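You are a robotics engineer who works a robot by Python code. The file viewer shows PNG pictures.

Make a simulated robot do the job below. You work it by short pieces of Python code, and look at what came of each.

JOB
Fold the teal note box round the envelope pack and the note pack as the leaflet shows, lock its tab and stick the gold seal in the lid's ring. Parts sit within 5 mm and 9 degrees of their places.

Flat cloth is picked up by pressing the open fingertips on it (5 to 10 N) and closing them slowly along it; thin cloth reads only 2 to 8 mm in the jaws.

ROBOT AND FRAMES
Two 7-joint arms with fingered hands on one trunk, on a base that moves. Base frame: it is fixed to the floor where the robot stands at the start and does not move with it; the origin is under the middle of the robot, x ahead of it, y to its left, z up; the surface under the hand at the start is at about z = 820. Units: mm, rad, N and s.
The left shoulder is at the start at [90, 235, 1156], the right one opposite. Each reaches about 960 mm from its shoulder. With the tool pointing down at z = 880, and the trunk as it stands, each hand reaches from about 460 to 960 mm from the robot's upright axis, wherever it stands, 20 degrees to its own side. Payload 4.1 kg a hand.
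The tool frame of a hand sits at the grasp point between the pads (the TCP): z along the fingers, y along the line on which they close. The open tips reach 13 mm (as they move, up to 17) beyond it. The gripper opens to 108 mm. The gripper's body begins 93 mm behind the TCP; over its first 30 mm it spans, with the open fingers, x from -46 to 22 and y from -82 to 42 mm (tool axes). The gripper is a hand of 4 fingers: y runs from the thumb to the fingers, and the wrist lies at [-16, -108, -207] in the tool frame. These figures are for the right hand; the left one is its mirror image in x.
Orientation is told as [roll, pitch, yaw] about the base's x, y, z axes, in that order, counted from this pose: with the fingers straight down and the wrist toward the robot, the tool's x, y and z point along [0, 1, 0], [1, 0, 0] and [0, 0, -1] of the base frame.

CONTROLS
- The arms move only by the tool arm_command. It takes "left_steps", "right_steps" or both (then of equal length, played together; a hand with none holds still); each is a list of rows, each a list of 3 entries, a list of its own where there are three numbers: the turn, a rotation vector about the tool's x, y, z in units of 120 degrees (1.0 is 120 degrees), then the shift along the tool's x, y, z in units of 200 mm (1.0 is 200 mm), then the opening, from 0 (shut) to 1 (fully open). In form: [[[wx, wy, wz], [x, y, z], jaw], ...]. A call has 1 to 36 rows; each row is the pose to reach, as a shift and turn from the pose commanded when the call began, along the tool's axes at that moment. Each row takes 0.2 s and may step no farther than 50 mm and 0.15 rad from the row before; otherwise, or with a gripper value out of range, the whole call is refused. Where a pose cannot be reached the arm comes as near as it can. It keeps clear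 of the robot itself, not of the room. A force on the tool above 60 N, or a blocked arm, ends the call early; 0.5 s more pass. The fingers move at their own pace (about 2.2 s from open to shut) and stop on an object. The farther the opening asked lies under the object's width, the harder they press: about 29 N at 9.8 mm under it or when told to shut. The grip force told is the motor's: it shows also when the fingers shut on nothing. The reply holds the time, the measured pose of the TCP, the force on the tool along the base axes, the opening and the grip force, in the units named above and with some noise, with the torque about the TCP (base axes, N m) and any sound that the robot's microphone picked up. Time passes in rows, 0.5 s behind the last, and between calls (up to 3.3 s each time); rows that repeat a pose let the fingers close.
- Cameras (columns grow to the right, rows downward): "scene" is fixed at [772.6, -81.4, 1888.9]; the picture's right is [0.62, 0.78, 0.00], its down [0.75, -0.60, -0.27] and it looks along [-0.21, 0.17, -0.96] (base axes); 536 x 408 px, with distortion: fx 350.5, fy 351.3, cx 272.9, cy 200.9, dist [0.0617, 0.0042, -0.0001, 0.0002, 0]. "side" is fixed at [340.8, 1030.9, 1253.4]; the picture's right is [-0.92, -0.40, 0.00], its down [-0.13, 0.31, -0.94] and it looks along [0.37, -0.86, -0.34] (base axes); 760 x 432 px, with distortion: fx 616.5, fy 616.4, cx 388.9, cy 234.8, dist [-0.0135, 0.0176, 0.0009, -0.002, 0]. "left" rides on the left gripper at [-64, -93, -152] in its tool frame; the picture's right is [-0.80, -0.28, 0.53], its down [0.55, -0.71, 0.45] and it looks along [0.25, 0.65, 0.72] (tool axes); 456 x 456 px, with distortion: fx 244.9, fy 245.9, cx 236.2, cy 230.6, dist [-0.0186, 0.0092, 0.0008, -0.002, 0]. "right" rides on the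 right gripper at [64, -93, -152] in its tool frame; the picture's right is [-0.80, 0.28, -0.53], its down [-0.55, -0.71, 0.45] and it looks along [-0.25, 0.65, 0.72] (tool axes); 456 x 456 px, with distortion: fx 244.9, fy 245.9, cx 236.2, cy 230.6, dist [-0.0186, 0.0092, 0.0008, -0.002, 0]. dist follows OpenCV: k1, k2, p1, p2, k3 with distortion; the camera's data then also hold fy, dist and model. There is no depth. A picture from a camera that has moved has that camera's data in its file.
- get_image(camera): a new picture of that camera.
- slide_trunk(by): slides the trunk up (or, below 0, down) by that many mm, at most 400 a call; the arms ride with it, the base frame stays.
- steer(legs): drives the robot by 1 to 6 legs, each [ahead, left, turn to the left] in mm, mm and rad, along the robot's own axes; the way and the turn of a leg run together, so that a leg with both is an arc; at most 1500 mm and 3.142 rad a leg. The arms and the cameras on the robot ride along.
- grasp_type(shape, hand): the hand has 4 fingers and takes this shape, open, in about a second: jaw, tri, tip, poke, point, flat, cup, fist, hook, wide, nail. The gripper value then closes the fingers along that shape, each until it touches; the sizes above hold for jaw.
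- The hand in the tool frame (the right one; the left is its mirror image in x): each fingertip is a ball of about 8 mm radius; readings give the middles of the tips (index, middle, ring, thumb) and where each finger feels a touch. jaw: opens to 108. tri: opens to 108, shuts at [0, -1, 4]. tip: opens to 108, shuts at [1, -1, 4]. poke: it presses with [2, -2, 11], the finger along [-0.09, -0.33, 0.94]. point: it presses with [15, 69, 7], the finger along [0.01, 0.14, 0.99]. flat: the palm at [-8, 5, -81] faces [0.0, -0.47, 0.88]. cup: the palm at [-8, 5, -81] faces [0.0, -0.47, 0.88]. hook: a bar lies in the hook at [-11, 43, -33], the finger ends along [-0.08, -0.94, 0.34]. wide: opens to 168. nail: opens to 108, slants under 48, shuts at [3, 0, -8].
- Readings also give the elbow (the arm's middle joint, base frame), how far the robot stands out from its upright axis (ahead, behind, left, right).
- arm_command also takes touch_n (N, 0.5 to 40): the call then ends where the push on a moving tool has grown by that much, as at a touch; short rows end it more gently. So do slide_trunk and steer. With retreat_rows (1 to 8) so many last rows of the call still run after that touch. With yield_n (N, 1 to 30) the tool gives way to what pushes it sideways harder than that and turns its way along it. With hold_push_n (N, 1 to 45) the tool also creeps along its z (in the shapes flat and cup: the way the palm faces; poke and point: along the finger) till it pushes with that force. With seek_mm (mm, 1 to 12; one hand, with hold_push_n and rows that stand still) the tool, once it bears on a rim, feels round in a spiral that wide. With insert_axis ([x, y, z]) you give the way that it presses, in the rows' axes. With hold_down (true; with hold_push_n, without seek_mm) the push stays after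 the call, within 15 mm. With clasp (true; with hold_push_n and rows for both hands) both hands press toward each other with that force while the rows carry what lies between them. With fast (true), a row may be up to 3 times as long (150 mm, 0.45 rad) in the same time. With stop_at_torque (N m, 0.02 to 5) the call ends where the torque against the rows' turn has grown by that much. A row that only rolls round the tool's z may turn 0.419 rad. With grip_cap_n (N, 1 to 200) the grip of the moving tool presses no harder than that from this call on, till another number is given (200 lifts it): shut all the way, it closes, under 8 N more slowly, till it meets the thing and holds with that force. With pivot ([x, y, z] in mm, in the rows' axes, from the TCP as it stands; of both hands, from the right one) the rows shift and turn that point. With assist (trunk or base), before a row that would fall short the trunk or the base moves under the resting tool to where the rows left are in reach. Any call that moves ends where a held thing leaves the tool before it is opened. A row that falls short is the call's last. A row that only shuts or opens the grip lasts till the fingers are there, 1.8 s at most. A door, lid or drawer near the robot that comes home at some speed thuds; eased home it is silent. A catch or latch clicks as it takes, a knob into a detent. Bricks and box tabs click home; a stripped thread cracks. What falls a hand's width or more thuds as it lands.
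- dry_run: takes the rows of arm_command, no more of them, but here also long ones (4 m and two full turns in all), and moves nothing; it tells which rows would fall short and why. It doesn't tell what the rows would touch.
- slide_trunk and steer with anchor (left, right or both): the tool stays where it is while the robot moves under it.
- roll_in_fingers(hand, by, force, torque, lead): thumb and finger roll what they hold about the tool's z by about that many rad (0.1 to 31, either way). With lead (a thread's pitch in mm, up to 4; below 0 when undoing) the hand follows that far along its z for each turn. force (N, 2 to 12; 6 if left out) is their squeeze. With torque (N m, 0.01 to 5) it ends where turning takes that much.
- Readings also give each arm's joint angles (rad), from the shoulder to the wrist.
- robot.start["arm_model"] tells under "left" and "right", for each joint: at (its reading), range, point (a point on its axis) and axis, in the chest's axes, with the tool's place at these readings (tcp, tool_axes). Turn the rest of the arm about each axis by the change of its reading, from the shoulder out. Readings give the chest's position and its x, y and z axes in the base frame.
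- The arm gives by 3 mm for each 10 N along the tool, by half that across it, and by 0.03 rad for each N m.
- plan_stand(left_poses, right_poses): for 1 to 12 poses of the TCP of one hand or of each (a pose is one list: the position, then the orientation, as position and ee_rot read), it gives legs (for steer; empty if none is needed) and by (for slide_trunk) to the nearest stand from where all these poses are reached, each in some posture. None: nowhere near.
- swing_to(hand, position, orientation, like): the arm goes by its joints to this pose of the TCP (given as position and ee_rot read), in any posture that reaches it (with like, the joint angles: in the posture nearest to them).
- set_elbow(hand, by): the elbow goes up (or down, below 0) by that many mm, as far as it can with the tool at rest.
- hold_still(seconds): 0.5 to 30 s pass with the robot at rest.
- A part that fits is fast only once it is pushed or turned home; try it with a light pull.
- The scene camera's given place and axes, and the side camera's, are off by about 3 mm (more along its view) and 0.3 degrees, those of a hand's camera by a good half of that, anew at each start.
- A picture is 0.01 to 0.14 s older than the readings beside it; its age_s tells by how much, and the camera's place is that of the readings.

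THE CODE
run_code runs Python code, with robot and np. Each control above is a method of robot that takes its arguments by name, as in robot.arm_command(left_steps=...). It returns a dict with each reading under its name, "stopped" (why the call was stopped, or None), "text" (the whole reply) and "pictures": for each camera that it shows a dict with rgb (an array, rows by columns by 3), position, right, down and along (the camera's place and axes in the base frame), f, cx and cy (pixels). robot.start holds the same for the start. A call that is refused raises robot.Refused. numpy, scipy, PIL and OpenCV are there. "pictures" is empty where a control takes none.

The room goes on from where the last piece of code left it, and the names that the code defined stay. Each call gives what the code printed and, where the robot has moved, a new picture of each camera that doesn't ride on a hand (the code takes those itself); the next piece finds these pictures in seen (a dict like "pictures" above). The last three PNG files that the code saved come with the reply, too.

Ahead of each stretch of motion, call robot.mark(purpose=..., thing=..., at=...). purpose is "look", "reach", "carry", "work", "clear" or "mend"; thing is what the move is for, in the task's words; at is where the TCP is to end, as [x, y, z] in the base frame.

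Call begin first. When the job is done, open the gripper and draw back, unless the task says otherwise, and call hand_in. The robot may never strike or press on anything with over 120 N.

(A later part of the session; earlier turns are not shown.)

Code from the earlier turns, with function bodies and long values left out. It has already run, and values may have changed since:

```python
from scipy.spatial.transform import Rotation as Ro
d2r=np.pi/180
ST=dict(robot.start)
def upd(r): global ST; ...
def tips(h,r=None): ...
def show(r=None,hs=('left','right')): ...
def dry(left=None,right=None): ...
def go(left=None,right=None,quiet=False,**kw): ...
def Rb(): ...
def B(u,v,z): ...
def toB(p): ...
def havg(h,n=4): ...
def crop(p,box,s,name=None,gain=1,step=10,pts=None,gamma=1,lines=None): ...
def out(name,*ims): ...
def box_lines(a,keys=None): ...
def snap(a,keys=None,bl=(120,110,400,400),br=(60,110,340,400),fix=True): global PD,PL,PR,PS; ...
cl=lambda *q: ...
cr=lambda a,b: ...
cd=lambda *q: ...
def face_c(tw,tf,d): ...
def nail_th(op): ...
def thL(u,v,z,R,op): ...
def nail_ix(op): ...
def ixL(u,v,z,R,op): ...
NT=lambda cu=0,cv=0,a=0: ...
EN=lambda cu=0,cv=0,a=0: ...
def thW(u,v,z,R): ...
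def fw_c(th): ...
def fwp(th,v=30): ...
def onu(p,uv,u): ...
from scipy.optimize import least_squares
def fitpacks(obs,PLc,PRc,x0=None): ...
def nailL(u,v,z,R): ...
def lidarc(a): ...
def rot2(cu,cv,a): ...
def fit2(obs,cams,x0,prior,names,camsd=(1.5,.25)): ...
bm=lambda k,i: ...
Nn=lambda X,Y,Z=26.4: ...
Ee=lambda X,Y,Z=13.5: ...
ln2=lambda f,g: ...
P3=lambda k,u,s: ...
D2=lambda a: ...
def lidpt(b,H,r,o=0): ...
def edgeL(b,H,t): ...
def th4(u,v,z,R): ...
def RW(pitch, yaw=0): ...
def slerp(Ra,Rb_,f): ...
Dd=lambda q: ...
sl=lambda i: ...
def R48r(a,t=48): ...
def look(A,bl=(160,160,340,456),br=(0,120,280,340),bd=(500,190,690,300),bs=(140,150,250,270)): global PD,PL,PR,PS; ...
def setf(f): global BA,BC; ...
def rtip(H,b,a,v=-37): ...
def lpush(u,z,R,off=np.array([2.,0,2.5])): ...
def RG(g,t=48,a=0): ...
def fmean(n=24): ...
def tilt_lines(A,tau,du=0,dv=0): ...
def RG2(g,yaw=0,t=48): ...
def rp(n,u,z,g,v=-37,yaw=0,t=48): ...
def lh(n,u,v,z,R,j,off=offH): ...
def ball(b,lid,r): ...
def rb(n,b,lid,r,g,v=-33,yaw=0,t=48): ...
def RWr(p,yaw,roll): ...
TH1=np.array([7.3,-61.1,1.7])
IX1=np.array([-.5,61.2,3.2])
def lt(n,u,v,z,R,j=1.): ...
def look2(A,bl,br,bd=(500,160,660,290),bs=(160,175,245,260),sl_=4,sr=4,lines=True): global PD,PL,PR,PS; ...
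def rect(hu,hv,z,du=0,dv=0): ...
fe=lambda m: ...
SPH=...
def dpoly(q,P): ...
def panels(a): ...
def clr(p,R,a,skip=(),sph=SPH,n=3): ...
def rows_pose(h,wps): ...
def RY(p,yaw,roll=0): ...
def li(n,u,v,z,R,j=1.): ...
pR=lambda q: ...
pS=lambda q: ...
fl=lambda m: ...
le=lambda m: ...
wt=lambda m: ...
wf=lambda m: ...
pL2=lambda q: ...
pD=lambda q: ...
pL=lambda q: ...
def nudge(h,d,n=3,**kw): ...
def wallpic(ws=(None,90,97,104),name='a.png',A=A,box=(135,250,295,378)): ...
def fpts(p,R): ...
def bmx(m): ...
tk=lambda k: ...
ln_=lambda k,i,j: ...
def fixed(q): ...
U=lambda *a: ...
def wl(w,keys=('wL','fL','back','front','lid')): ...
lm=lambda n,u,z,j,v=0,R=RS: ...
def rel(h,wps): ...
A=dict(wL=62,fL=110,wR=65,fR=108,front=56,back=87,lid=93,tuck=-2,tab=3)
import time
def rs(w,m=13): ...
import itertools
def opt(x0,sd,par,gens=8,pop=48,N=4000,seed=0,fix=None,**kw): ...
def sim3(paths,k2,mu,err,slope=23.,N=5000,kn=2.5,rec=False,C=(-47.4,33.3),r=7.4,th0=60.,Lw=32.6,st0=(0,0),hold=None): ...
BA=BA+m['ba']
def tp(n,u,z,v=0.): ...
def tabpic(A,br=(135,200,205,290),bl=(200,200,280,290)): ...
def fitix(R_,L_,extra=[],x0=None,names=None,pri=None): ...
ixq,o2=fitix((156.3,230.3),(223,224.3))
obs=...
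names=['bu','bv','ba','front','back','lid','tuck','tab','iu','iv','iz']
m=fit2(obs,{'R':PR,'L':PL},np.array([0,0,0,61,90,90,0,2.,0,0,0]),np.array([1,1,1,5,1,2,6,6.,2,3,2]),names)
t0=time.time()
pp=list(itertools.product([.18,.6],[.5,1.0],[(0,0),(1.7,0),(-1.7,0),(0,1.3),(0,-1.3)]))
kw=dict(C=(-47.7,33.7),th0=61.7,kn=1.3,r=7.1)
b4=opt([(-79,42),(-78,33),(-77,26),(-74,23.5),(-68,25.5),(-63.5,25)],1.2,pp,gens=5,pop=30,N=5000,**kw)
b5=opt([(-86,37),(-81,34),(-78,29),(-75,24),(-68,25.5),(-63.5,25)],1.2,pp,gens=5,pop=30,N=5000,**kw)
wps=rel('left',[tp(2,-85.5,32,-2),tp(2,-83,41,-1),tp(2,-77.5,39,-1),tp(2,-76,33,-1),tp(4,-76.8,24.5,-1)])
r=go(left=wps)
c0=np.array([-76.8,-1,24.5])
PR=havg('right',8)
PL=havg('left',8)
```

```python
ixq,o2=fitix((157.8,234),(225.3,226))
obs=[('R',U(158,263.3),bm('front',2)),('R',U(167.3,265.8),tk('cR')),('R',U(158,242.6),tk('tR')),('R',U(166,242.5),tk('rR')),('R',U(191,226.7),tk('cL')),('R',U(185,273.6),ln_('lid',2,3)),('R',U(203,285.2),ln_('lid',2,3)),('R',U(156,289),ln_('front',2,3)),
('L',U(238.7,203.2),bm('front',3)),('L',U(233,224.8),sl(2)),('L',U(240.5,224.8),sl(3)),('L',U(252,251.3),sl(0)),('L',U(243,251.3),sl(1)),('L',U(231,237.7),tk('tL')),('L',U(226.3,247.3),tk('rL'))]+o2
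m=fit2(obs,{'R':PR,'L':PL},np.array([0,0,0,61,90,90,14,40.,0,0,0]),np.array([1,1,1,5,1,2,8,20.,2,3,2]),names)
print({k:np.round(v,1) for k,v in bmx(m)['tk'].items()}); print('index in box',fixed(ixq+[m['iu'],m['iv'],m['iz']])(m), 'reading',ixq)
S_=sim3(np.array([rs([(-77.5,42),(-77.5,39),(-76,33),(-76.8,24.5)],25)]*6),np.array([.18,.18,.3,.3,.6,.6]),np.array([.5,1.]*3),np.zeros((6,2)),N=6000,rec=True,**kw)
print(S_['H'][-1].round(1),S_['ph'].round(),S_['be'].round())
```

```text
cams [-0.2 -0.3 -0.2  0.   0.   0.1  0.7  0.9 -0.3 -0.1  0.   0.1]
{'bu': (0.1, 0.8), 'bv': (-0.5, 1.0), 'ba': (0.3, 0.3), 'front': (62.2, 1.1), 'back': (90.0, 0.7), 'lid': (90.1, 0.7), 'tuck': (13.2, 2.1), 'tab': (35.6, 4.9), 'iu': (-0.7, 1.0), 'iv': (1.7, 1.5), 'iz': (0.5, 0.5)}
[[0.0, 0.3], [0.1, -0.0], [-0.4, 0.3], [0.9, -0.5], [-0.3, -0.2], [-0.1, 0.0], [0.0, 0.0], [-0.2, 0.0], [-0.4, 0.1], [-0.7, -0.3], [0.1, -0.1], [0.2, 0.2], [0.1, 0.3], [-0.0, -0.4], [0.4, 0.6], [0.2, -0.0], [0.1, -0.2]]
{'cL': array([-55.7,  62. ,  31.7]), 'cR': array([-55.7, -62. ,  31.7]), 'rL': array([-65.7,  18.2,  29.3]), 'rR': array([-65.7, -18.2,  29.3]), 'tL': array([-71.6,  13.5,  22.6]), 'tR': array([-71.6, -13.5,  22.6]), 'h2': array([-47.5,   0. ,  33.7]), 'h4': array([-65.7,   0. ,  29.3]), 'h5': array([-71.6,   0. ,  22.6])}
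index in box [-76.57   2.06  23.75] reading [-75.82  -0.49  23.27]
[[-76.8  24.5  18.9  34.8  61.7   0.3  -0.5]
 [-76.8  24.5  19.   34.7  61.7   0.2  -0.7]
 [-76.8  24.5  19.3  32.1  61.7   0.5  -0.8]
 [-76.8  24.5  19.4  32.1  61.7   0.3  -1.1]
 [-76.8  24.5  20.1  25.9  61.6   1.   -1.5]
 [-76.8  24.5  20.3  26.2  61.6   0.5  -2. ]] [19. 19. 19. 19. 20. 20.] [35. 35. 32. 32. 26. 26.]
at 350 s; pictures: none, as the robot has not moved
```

```python
rr=upd(robot.hold_still(seconds=0.5)) if False else None
kw=dict(C=(-47.5,33.7),th0=62.2,r=7.2,Lw=33.8)
for kn in (.4,.6,.9):
    S_=sim3(np.array([rs([(-77.5,42),(-77.2,39),(-75.7,32.5),(-76.5,23.8)],25)]*8),np.array([.18,.18,.3,.3,.45,.45,.6,.6]),np.array([.6,1.1]*4),np.zeros((8,2)),N=5000,rec=True,kn=kn,**kw)
    print(kn); print(np.c_[S_['H'][-1][:,2:]].round(1).tolist())
print(ST['left_ft_force'],ST['left_torque'],ST['left_touch'])
```

```text
0.4
[[13.9, 43.7, 62.2, 0.4, -0.5], [14.1, 44.5, 62.2, 0.3, -0.7], [14.3, 37.7, 62.1, 0.7, -0.7], [14.4, 39.3, 62.1, 0.5, -1.0], [14.6, 30.7, 62.1, 1.0, -0.9], [14.8, 33.7, 62.1, 0.7, -1.3], [14.8, 24.4, 62.1, 1.4, -1.0], [15.2, 28.7, 62.1, 0.9, -1.6]]
0.6
[[14.0, 46.5, 62.2, 0.4, -0.5], [14.1, 46.9, 62.2, 0.3, -0.7], [14.3, 42.0, 62.1, 0.7, -0.8], [14.5, 42.7, 62.1, 0.5, -1.1], [14.7, 36.8, 62.1, 1.0, -1.1], [15.0, 38.2, 62.1, 0.7, -1.5], [15.1, 32.0, 62.1, 1.3, -1.3], [15.4, 34.1, 62.1, 0.9, -1.8]]
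0.9
[[14.0, 48.5, 62.2, 0.4, -0.5], [14.1, 48.6, 62.2, 0.3, -0.7], [14.4, 45.0, 62.1, 0.7, -0.8], [14.6, 45.3, 62.1, 0.5, -1.2], [14.8, 41.0, 62.1, 1.0, -1.2], [15.1, 41.5, 62.1, 0.7, -1.6], [15.3, 37.2, 62.1, 1.3, -1.5], [15.6, 38.1, 62.1, 0.9, -2.0]]
[-0.1, -0.6, 1.9] [-0.09, 0.04, -0.05] [[-0.9, 60.2, 8.9], None, None, None]
at 350 s; pictures: none, as the robot has not moved
```

```python
def opt2(x0,sd,par,fix,gens=5,pop=30,N=5000,seed=0,tgt=132,**kw):
    rng=np.random.default_rng(seed); x=np.array(x0,float).ravel(); sd=np.ones_like(x)*sd; npar=len(par); best=None
    for g in range(gens):
        X=x+sd*rng.standard_normal((pop,len(x))); X[0]=x
        W=[np.vstack([fix[-1],w.reshape(-1,2)]) for w in X]
        P_=np.repeat(np.array([np.vstack([rs(fix,9)[:-1],rs(w,17)]) for w in W]),npar,0); k2=np.tile([p[0] for p in par],pop); mu=np.tile([p[1] for p in par],pop); er=np.tile(np.array([p[2] for p in par],float),(pop,1))
        S_=sim3(P_,k2,mu,er,N=N,**kw); c=np.maximum(tgt-S_['be'],0)/25+np.maximum(S_['Fm']-4,0)/4
        c=c.reshape(pop,npar).mean(1)+np.array([np.linalg.norm(np.diff(w,axis=0),axis=1).sum() for w in W])*.004
        o=np.argsort(c)[:pop//5]; x=X[o].mean(0); sd=.6*sd+.4*X[o].std(0)+.03
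        if best is None or c[o[0]]<best[0]: i=o[0]; best=(c[i],W[i].round(1),S_['be'].reshape(pop,-1)[i].round(),S_['Fm'].reshape(pop,-1)[i].round(1),S_['ph'].reshape(pop,-1)[i].round())
    return best
fix=[(-77.2,39),(-75.7,32.5),(-76.5,23.8)]
pp=list(itertools.product([.45,.6],[.7,1.2],[(0,0),(1,0),(-1,0),(0,1),(0,-1)]))
t0=time.time(); b6=opt2([(-74,22),(-70,22.5),(-65.5,25),(-62,27)],1.3,pp,fix,gens=7,kn=.7,**kw)
print(time.time()-t0); print(b6[0],b6[1].tolist()); print(b6[2].reshape(-1,5)); print(b6[3].reshape(-1,5)); print(b6[4].reshape(-1,5))
S_=sim3(np.array([np.vstack([rs(fix,9)[:-1],rs(b6[1],17)])]),np.array([.55]),np.array([1.]),np.zeros((1,2)),N=9000,rec=True,kn=.7,**kw); print(S_['H'][6:,0].round(1))
```

```text
57.52265810966492
0.44723958134305414 [[-76.5, 23.8], [-74.1, 19.6], [-72.0, 22.5], [-65.9, 22.7], [-64.1, 29.3]]
[[139. 145. 133. 140. 137.]
 [139. 145. 132. 140. 137.]
 [132. 138. 125. 133. 131.]
 [131. 138. 125. 133. 130.]]
[[3.8 4.4 3.3 4.5 3.5]
 [5.  6.1 4.  5.8 4.2]
 [5.1 5.5 4.6 5.9 4.2]
 [7.  7.6 6.3 7.6 5.8]]
[[-13. -13. -13. -16. -11.]
 [-12. -12. -12. -15. -10.]
 [-13. -14. -13. -16. -12.]
 [-12. -12. -12. -15.  -9.]]
[[-76.4  24.6  15.3  34.7  62.1   0.7  -1.9]
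 [-75.9  22.8  15.3  41.7  62.1   1.1  -1.7]
 [-75.1  21.4  15.3  48.6  62.1   1.4  -1.6]
 [-74.3  20.2  15.3  54.4  62.1   1.6  -1.4]
 [-73.3  20.7  15.1  57.8  62.1   1.8  -1.1]
 [-72.3  22.1  14.9  59.8  62.1   2.2  -0.6]
 [-70.9  22.5  14.6  64.8  62.1   2.8   0. ]
 [-69.2  22.6  14.3  73.5  62.1   3.2   0.6]
 [-67.5  22.6  13.8  84.1  62.2   4.4   1.6]
 [-65.9  22.8  12.   98.1  64.    4.9   2. ]
 [-65.4  24.4   5.  111.4  66.1   4.5   1.9]
 [-65.   26.   -0.9 120.4  67.9   4.5   1.7]
 [-64.5  27.7  -6.7 127.7  69.6   4.4   1.5]
 [-64.1  29.3 -12.3 133.7  71.2   4.4   1.3]]
at 350 s; pictures: none, as the robot has not moved
```

```python
c0=np.array([-76.5,1,23.8])
wps=rel('left',[tp(3,-73.8,20.2,1),tp(4,-68.3,22.3,1)]); wr_=rel('right',[(3,(-.3,0,0),None),(4,(-1.5,0,-.3),None)])
r=go(left=wps,right=wr_); c0=np.array([-68.3,1,22.3])
print(toB(tips('left')[0]),toB(tips('right')[0]))
PR=havg('right',8);PL=havg('left',8)
A.update(front=62,tuck=13,tab=78,back=90)
tabpic(A)
```

```text
t 354.0 stopped: None
left [419.1  18.3 843.8] [  68.07    0.06 -119.58] F [-0.5, 1.6, -0.9] T [0.07, -0.03, -0.08] open 98.6 grip 0.0 nail
   tips [[-0.9, 53.2, 5.3], [9.2, -4.1, -49.5], [26.9, -7.8, -59.7], [6.5, -59.8, 2.2]] q [0.632, 1.021, -1.127, 1.864, -0.698, 0.056, 0.377] elb [155.7, 497.0, 989.0]
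right [428.9 -95.6 860.8] [ -0.4  -39.3   70.36] F [3.6, -1.3, 10.2] T [0.08, 0.0, -0.06] open 0.1 grip 0.1 poke
   tips [[1.8, 3.4, 4.3], [-9.8, -3.7, -50.8], [-27.3, -6.7, -58.7], [6.7, -3.5, -43.4]] q [0.595, 0.461, -0.386, 1.71, 1.609, -0.998, -0.817] elb [48.8, -400.5, 875.6]
  > left_touch: [[5.1, 52.2, 7.3], -, -, -]
  > right_touch: [[1.9, 1.2, 8.6], -, -, -]
  > left joints allow a turn about the tool's z of: [1.047, -1.745]
  > right joints allow a turn about the tool's z of: [2.094, -2.618]
[-65.04   6.21  19.63] [-11.29 -35.21  38.32]
at 355 s; pictures: scene, side, a.png, b.png
```

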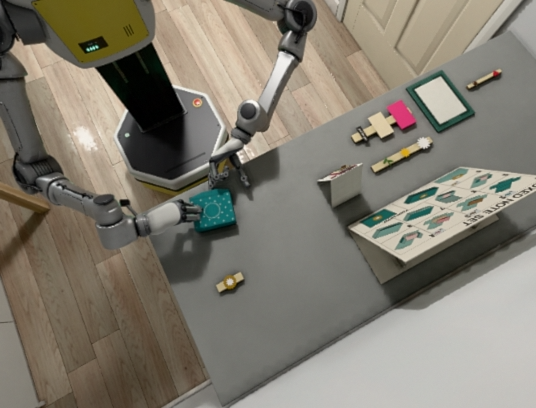

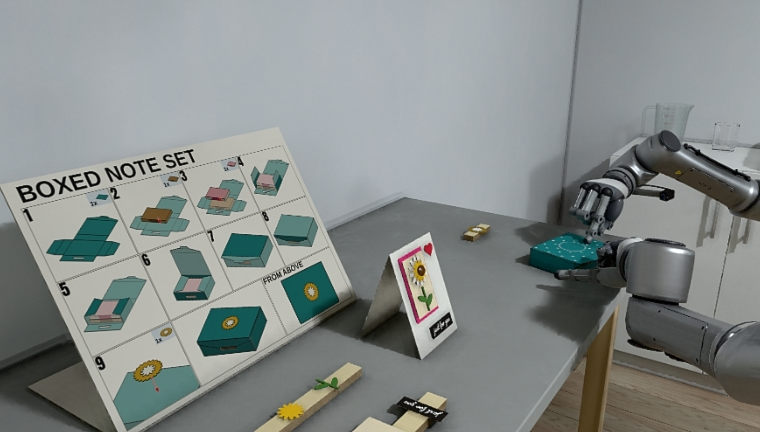

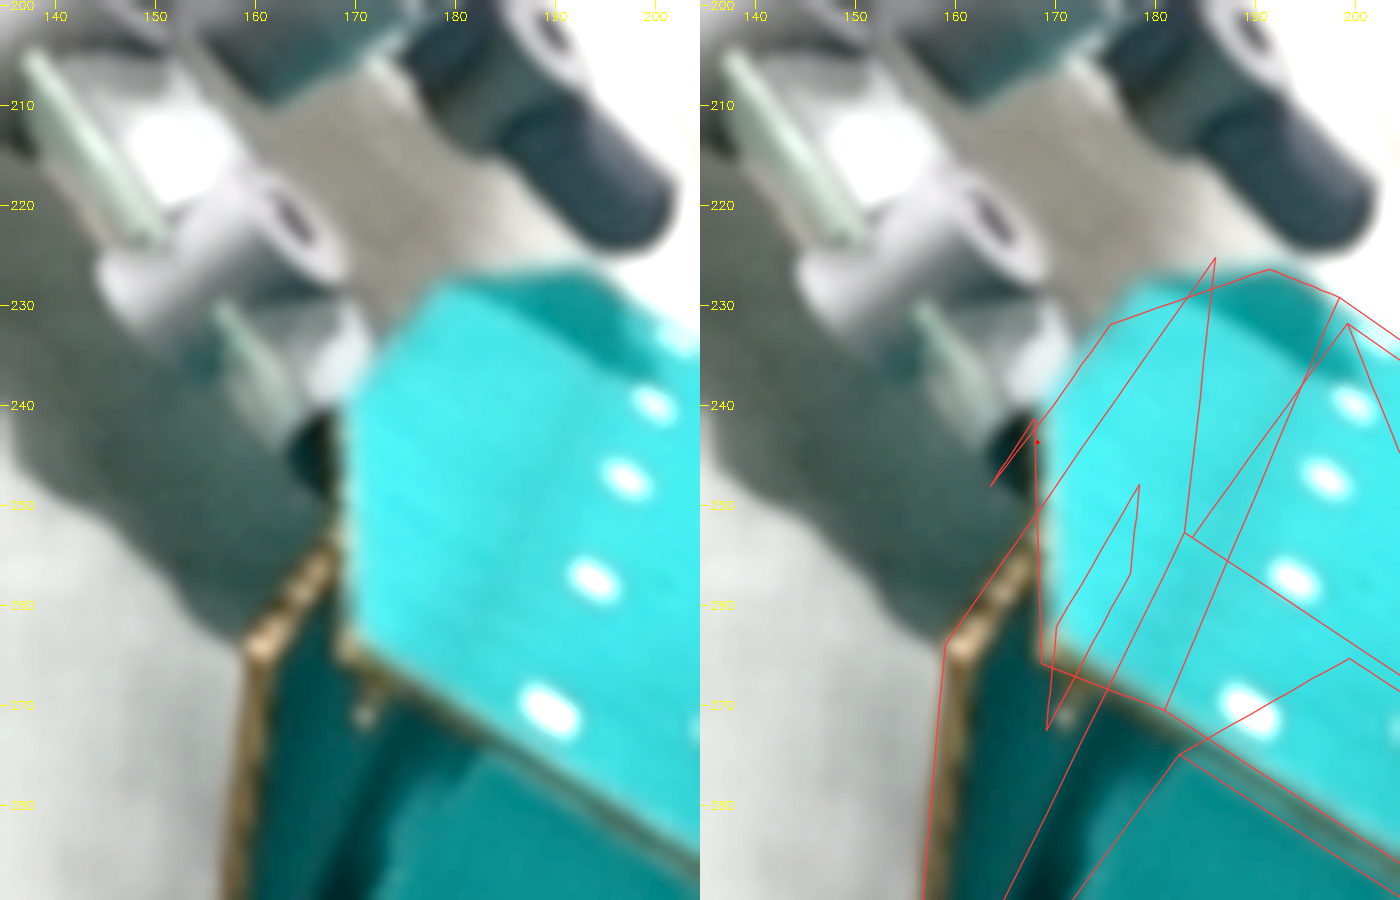

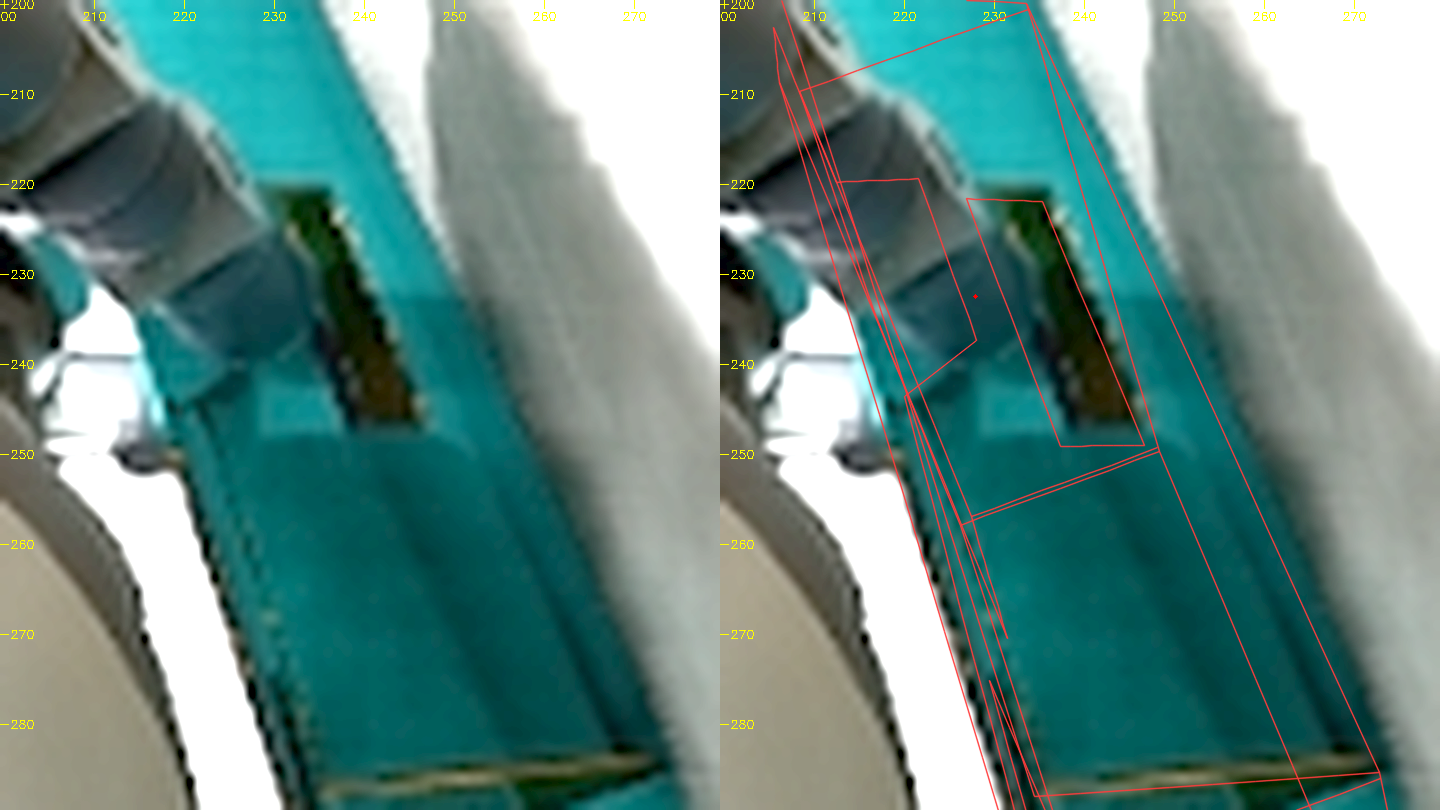

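```python
PR=havg('right',8);PL=havg('left',10)
out('b.png',crop(PL,(205,215,255,265),18,None,3.2,5,gamma=.7))
ixq=toB(tips('left')[0])
obs=[('R',U(160.3,264),bm('front',2)),('R',U(169,264.7),tk('cR')),('R',U(168.3,239.5),tk('rR')),('R',U(178.5,227.5),tk('rL')),('R',U(192.5,225.8),tk('cL')),('R',U(186,274),ln_('lid',2,3)),('R',U(203,284.7),ln_('lid',2,3)),('R',U(158,289),ln_('front',2,3)),
('L',U(236,220.3),sl(3)),('L',U(247.3,247.2),sl(0)),('L',U(238.3,247.2),sl(1)),('L',U(226,240),tk('tL')),('L',U(218.7,244.5),tk('rL')),('L',U(234.5,287.3),bm('front',1)),('L',U(272.5,284.3),bm('front',0)),('L',U(227,232),lambda m:fixed(ixq+[m['iu'],m['iv'],m['iz']])(m))]
m=fit2(obs,{'R':PR,'L':PL},np.array([0,0,0,63,90,90,5,110.,0,0,0]),np.array([1,1,1,5,1,2,8,30.,2,2,2]),names)
print({k:np.round(v,1) for k,v in bmx(m)['tk'].items()}); print('index in box',fixed(ixq+[m['iu'],m['iv'],m['iz']])(m), 'reading',ixq)
```

```text
cams [-0.   0.3 -0.1 -0.1  0.1  0.   0.4  0.4  0.3 -0.1  0.   0.1]
{'bu': (-0.0, 0.8), 'bv': (-0.4, 0.9), 'ba': (-0.2, 0.3), 'front': (62.8, 1.0), 'back': (90.3, 0.7), 'lid': (90.0, 0.8), 'tuck': (4.4, 2.2), 'tab': (111.2, 5.6), 'iu': (0.0, 1.5), 'iv': (0.0, 1.6), 'iz': (1.3, 0.6)}
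[[0.0, -0.1], [0.4, -0.2], [1.2, -0.3], [-0.9, 1.9], [-0.1, -0.1], [-0.0, 0.0], [-0.2, 0.0], [-0.3, 0.0], [-0.2, 0.1], [-0.1, 0.3], [-0.5, 0.4], [0.7, 0.1], [-0.6, -0.5], [0.2, -0.1], [0.5, -0.1], [0.1, -0.0]]
{'cL': array([-56.2,  62. ,  32.7]), 'cR': array([-56.2, -62. ,  32.7]), 'rL': array([-66.4,  18.2,  31.8]), 'rR': array([-66.4, -18.2,  31.8]), 'tL': array([-62.4,  13.5,  23.7]), 'tR': array([-62.4, -13.5,  23.7]), 'h2': array([-47.7,   0. ,  33.4]), 'h4': array([-66.4,   0. ,  31.8]), 'h5': array([-62.4,   0. ,  23.7])}
index in box [-64.97   6.42  20.9 ] reading [-65.04   6.21  19.63]
at 357 s; pictures: b.png
```

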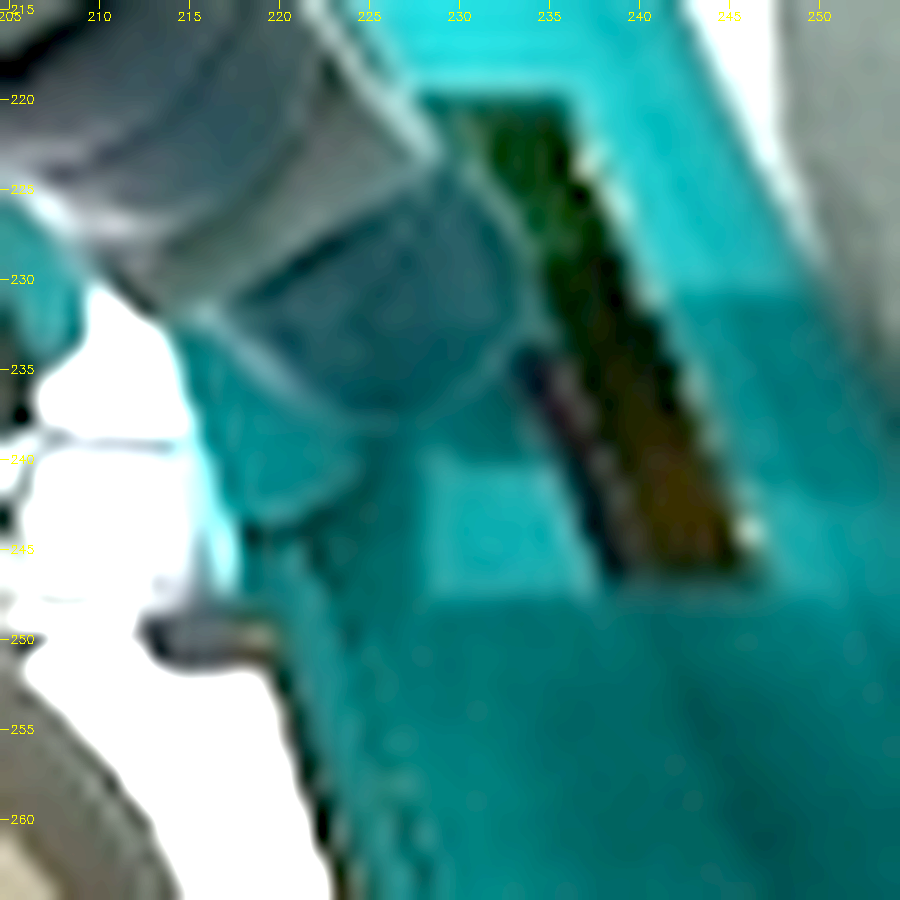

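```python
wps=rel('left',[(4,(1,0,6),None),(8,(1,0,6),None)])
r=go(left=wps)
print(toB(tips('left')[0]),toB(tips('right')[0]))
PR=havg('right',8);PL=havg('left',8)
A.update(front=67,tuck=-8,tab=135,back=90.3)
tabpic(A,bl=(200,210,265,270))
```

```text
t 362.1 stopped: None
left [420.8  19.1 849.2] [  68.01    0.17 -119.75] F [-0.9, 0.2, -1.9] T [0.07, -0.05, -0.07] open 100.2 grip 0.1 nail
   tips [[-0.1, 52.6, 5.0], [9.2, -4.1, -49.5], [26.9, -7.8, -59.7], [6.5, -59.8, 2.2]] q [0.653, 1.03, -1.141, 1.869, -0.693, 0.051, 0.389] elb [159.5, 499.1, 997.6]
  > left_mean force: [-0.69, 0.09, -2.1]
  > left_touch: [[6.3, 53.9, 6.2], -, -, -]
  > right_mean force: [2.41, -1.38, 10.3]
  > right_touch: [[1.9, 0.6, 7.5], -, -, -]
  > left joints allow a turn about the tool's z of: [1.047, -1.745]
[-63.9    8.24  25.78] [-11.8  -35.33  38.02]
at 363 s; pictures: scene, side, a.png, b.png
```

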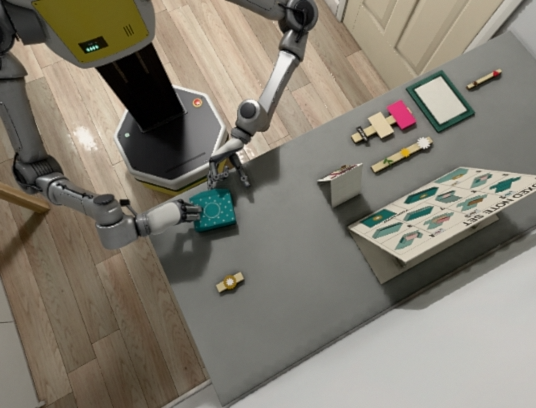

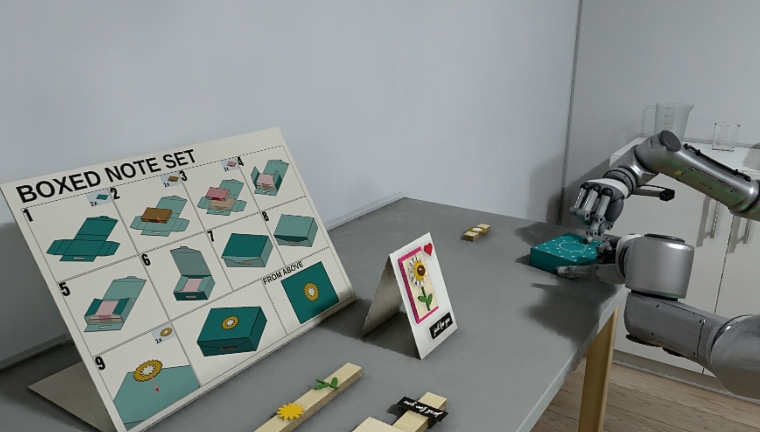

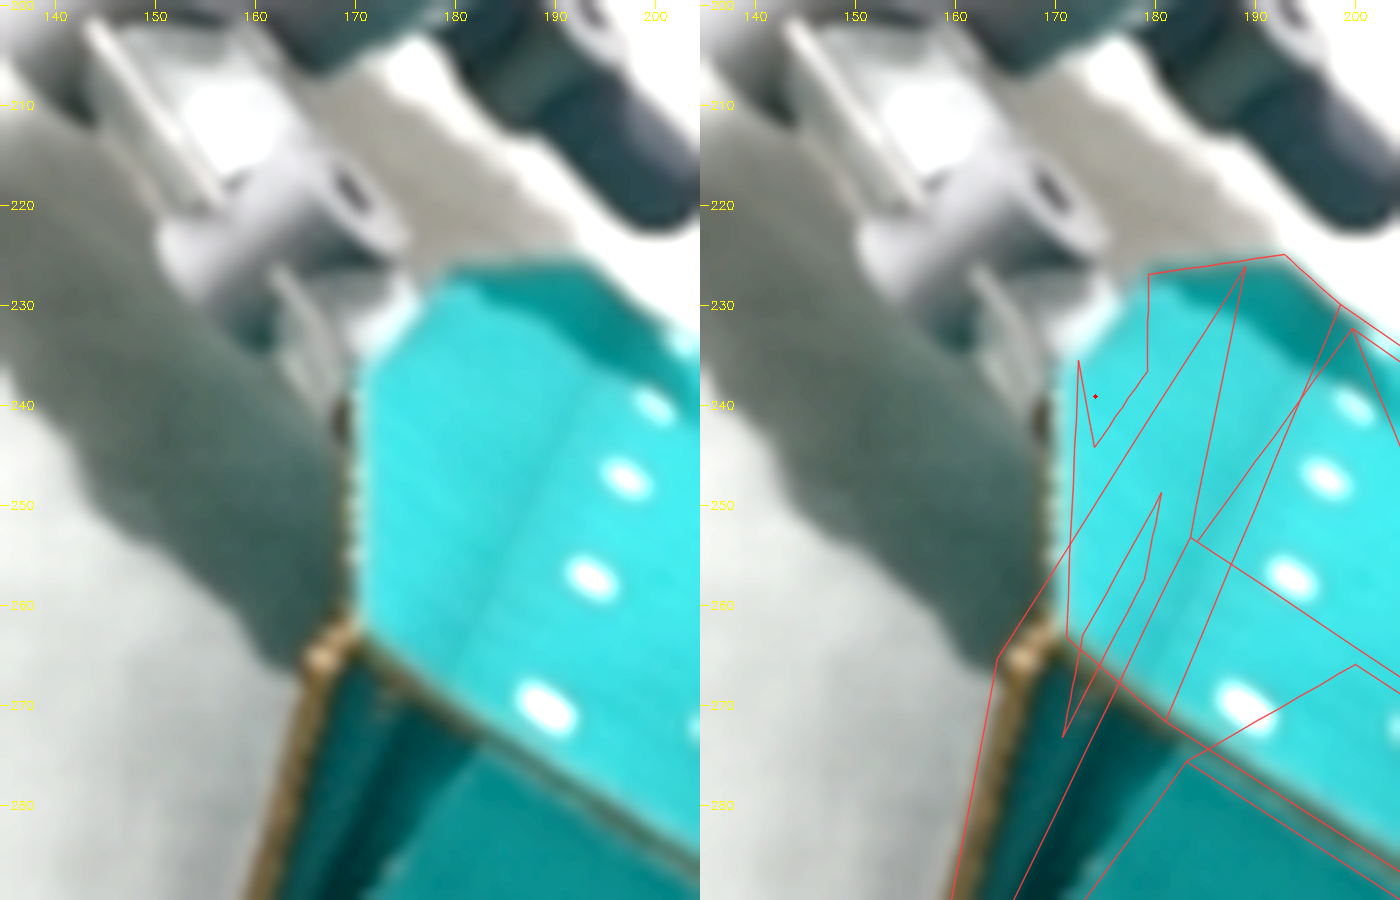

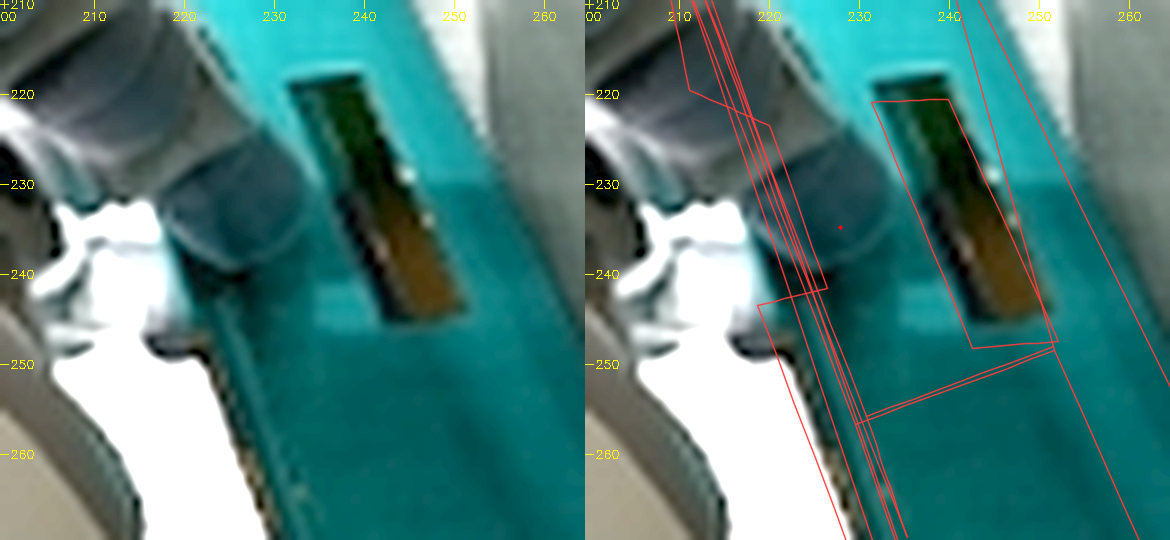

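```python
IX7=np.array([.3,43.5,4.2]); TH7=np.array([4.9,-44.5,2.7]); J7=.675
def two(th,ixu,ixz,pitch=58):
    """thumb at th (box), index at (ixu, free v, ixz)"""
    def f(x):
        R=RY(pitch,x[0])@Ro.from_euler('z',x[1]*d2r).as_matrix(); d=Rb().T@R@(IX7-TH7); return [d[0]-(ixu-th[0]),d[2]-(ixz-th[2])]
    x=least_squares(f,[0,-10.]).x; R=RY(pitch,x[0])@Ro.from_euler('z',x[1]*d2r).as_matrix(); return B(*th)-R@TH7,R,x
SPH7={k:(np.array(c,float)+(np.array([0,-17.5,1])*min(1,(c[2]+88)/80) if k.startswith('ix') else np.array([-2,16.5,1])*min(1,max(0,(c[2]+70)/70)) if k.startswith('th') else 0),r) for k,(c,r) in SPH.items()}
st=[((-74,53,16),-79,44,dict(front=62,tuck=-2)),((-54.8,53,16),-59.5,43,dict(front=90,tuck=-2)),((-54.8,53,13),-61,33,dict(front=90,tuck=35)),((-54.8,53,12),-59.5,26.5,dict(front=90,tuck=62)),((-56,53,12),-55,21,dict(front=90,tuck=90))]
for th,iu,iz,a in st:
    p,R,x=two(th,iu,iz); print(x.round(1),toB(p+R@IX7).round(1),'cam',toB(p+R@[-64,-93,-152.]).round(),'wrist',toB(p+R@[16,-108,-207.]).round(),clr(p,R,dict(A,tab=88,**a),sph=SPH7,n=6))
p,R,x=two(*st[0][:3])
wps=rel('left',[(2,(-4,0,-5),None),(3,(-20,-3,-5),None)])+[(7,p,R,J7)]
for p_,R_ in rows_pose('left',wps): print(toB(p_+R_@IX1).round(0),toB(p_+R_@TH1).round(0),toB(p_+R_@IX7).round(0),toB(p_+R_@TH7).round(0),clr(p_,R_,dict(A,front=62,tuck=-2,tab=88),n=2),clr(p_,R_,dict(A,front=62,tuck=-2,tab=88),sph=SPH7,n=2))
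dry(wps+[(3,)+two(*s[:3])[:2]+(J7,) for s in st[1:]],None)
```

```text
[-16.8 -25.7] [-79.  -30.4  44. ] cam [-238.  117.   28.] wrist [-235.  166.  112.] [(7.9, 'thtip', 'front'), (8.9, 'ixtip', 'tuck'), (8.9, 'thtip', 'table'), (12.8, 'ixtip', 'tab'), (13.5, 'thtip', 'tuck'), (13.8, 'thd', 'front')]
[-16.  -24.8] [-59.5 -30.8  43. ] cam [-219.  116.   28.] wrist [-217.  164.  113.] [(-0.6, 'thtip', 'front'), (0.6, 'ixtip', 'tuck'), (2.7, 'thd', 'tuck'), (3.9, 'thtip', 'wL'), (6.8, 'thIP', 'tuck'), (7.1, 'ixtip', 'lid')]
[-13.7 -19.1] [-61.  -32.6  33. ] cam [-218.  117.   26.] wrist [-218.  158.  115.] [(-1.0, 'ixtip', 'tuck'), (-0.6, 'thtip', 'front'), (1.0, 'thd', 'tuck'), (3.9, 'thtip', 'wL'), (4.6, 'thtip', 'tuck'), (5.7, 'ixtip', 'lid')]
[-10.3 -14.8] [-59.5 -33.8  26.5] cam [-220.  113.   27.] wrist [-221.  148.  118.] [(-0.8, 'ixtip', 'tuck'), (-0.6, 'thtip', 'front'), (1.9, 'thtip', 'tuck'), (3.2, 'thd', 'tuck'), (4.0, 'thtip', 'wL'), (4.9, 'thtip', 'table')]
[ -4.2 -10.5] [-55.  -34.7  21. ] cam [-225.  101.   29.] wrist [-229.  130.  123.] [(-0.3, 'ixtip', 'tuck'), (0.6, 'thtip', 'front'), (1.3, 'ixtip', 'front'), (3.5, 'thtip', 'tuck'), (4.9, 'thtip', 'table'), (4.9, 'thtip', 'wL')]
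[-68.  -0.  23.] [-54. 121.  31.] [-65.  17.  24.] [-56. 105.  29.] [(-5.9, 'ixtip', 'tab'), (0.4, 'ixtip', 'front')] [(-2.7, 'ixtip', 'tab'), (-1.8, 'ixtip', 'front')]
[-71.  -0.  21.] [-57. 121.  29.] [-68.  17.  21.] [-59. 105.  27.] [(-2.7, 'ixtip', 'tab'), (3.8, 'ixtip', 'front')] [(-1.7, 'ixtip', 'tab'), (1.6, 'ixtip', 'front')]
[-75.  -1.  21.] [-62. 121.  29.] [-72.  17.  21.] [-63. 104.  27.] [(1.0, 'ixtip', 'tab'), (7.3, 'ixtip', 'tuck')] [(-0.1, 'ixtip', 'tab'), (5.7, 'ixtip', 'front')]
[-82.  -2.  21.] [-68. 120.  29.] [-79.  16.  21.] [-70. 103.  27.] [(6.9, 'ixtip', 'tab'), (11.5, 'ixtip', 'tuck')] [(4.8, 'ixtip', 'tab'), (9.8, 'ixtip', 'tuck')]
[-87.  -3.  21.] [-73. 118.  29.] [-84.  14.  21.] [-75. 102.  27.] [(11.7, 'ixtip', 'tab'), (14.7, 'ixtip', 'table')] [(9.2, 'ixtip', 'tab'), (13.5, 'ixtip', 'tuck')]
[-89.  -7.  23.] [-75. 115.  28.] [-86.  11.  23.] [-77.  98.  26.] [(13.5, 'ixtip', 'tab'), (16.3, 'ixtip', 'table')] [(11.0, 'ixtip', 'tab'), (14.6, 'ixtip', 'tuck')]
[-89. -14.  27.] [-76. 108.  26.] [-86.   4.  26.] [-77.  91.  24.] [(13.8, 'ixtip', 'tab'), (15.3, 'ixtip', 'tuck')] [(11.2, 'ixtip', 'tab'), (13.5, 'ixtip', 'tuck')]
[-88. -23.  33.] [-75.  99.  22.] [-85.  -5.  30.] [-77.  82.  22.] [(13.3, 'ixtip', 'tuck'), (14.0, 'ixtip', 'tab')] [(10.6, 'ixtip', 'tab'), (11.3, 'ixtip', 'tuck')]
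[-86. -32.  39.] [-74.  89.  19.] [-84. -15.  35.] [-76.  72.  20.] [(11.4, 'thtip', 'table'), (13.3, 'ixtip', 'tuck')] [(9.2, 'ixtip', 'tab'), (9.2, 'ixtip', 'tuck')]
[-84. -39.  45.] [-74.  79.  15.] [-82. -23.  40.] [-75.  63.  18.] [(8.1, 'thtip', 'table'), (14.7, 'thd', 'table')] [(7.9, 'thtip', 'front'), (8.0, 'ixtip', 'tuck')]
[-82. -45.  49.] [-73.  72.  13.] [-80. -28.  43.] [-74.  56.  17.] [(5.8, 'thtip', 'table'), (11.3, 'thtip', 'front')] [(7.9, 'thtip', 'front'), (8.3, 'ixtip', 'tuck')]
[-81. -47.  50.] [-73.  69.  12.] [-79. -30.  44.] [-74.  53.  16.] [(4.9, 'thtip', 'table'), (10.2, 'thtip', 'front')] [(7.9, 'thtip', 'front'), (8.9, 'ixtip', 'tuck')]
{'left_steps': (24, array([9.05, 0.09]))}
every row is in reach
left fingertips at the last pose, as now bent (base frame): [[385.0, -82.0, 844.0], [370.0, -8.0, 873.0], [375.0, -2.0, 892.0], [430.0, 23.0, 834.0]]
at 365 s; pictures: scene, side
```

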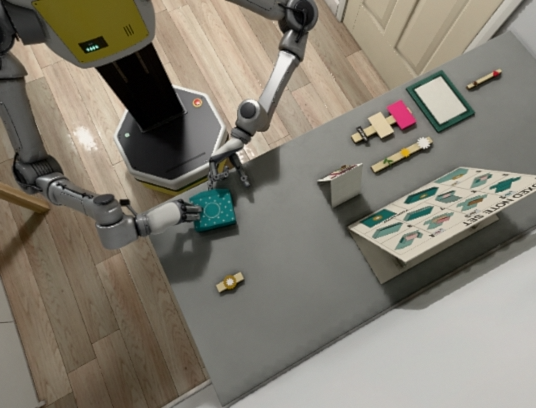

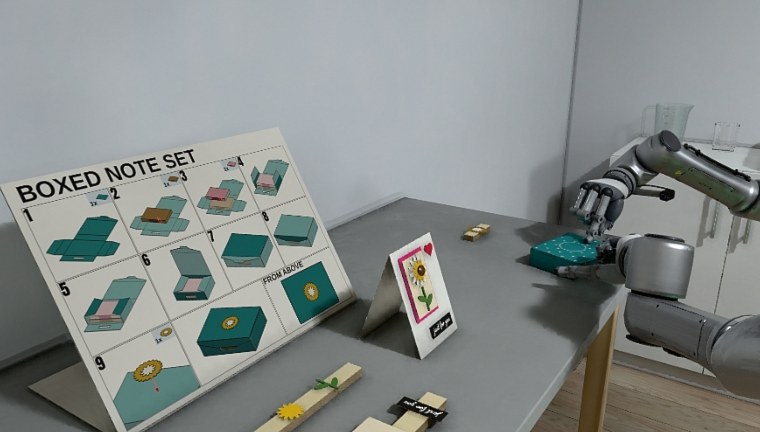

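```python
robot.mark(purpose='reach',thing='front wall and tuck flap of the note box',at=list(map(float,wps[-1][1])))
r=go(left=wps); show(r,['right'])
print(toB(tips('left')[0]),toB(tips('left')[3]),toB(tips('right')[0]))
PR=havg('right',8);PL=havg('left',8)
A.update(front=63,tuck=-1,tab=90,back=90.3)
out('a.png',crop(PR,(125,195,215,320),7,None,2.2,10,gamma=.75),crop(PR,(125,195,215,320),7,None,2.2,10,gamma=.75,lines=box_lines(A),pts=tips('left')[[0,3]]))
out('b.png',crop(PL,(200,200,330,380),5,None,2.4,10,gamma=.7),crop(PL,(200,200,330,380),5,None,2.4,10,gamma=.7,lines=box_lines(A),pts=tips('left')[[0,3]]))
```

```text
t 367.6 stopped: None
left [383.2 -21.3 852. ] [  55.23  -21.43 -116.71] F [0.7, 0.1, -0.1] T [0.0, 0.02, 0.01] open 74.1 grip 0.0 nail
   tips [[0.2, 43.7, 4.4], [9.2, -4.1, -49.5], [26.9, -7.8, -59.7], [4.9, -44.3, 3.6]] q [0.595, 0.949, -1.087, 1.901, -0.497, 0.103, 0.546] elb [149.7, 483.7, 961.8]
  > right_touch: [[2.4, 0.8, 7.5], -, -, -]
  > left joints allow a turn about the tool's z of: [2.967, -1.745]
t 367.6 stopped: None
right [428.  -95.4 860.5] [ -0.23 -39.25  70.59] F [2.1, -0.4, 10.9] T [0.05, 0.0, 0.0] open 0.1 grip 0.1 poke
   tips [[1.8, 3.4, 4.3], [-9.8, -3.7, -50.8], [-27.3, -6.7, -58.7], [6.7, -3.5, -43.4]] q [0.593, 0.461, -0.387, 1.71, 1.611, -1.0, -0.815] elb [48.8, -400.5, 875.6]
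  > right_touch: [[2.4, 0.8, 7.5], -, -, -]
  > left joints allow a turn about the tool's z of: [2.967, -1.745]
[-79.33 -32.85  44.48] [-73.43  50.46  16.35] [-12.23 -35.41  38.02]
at 368 s; pictures: scene, side, a.png, b.png
```

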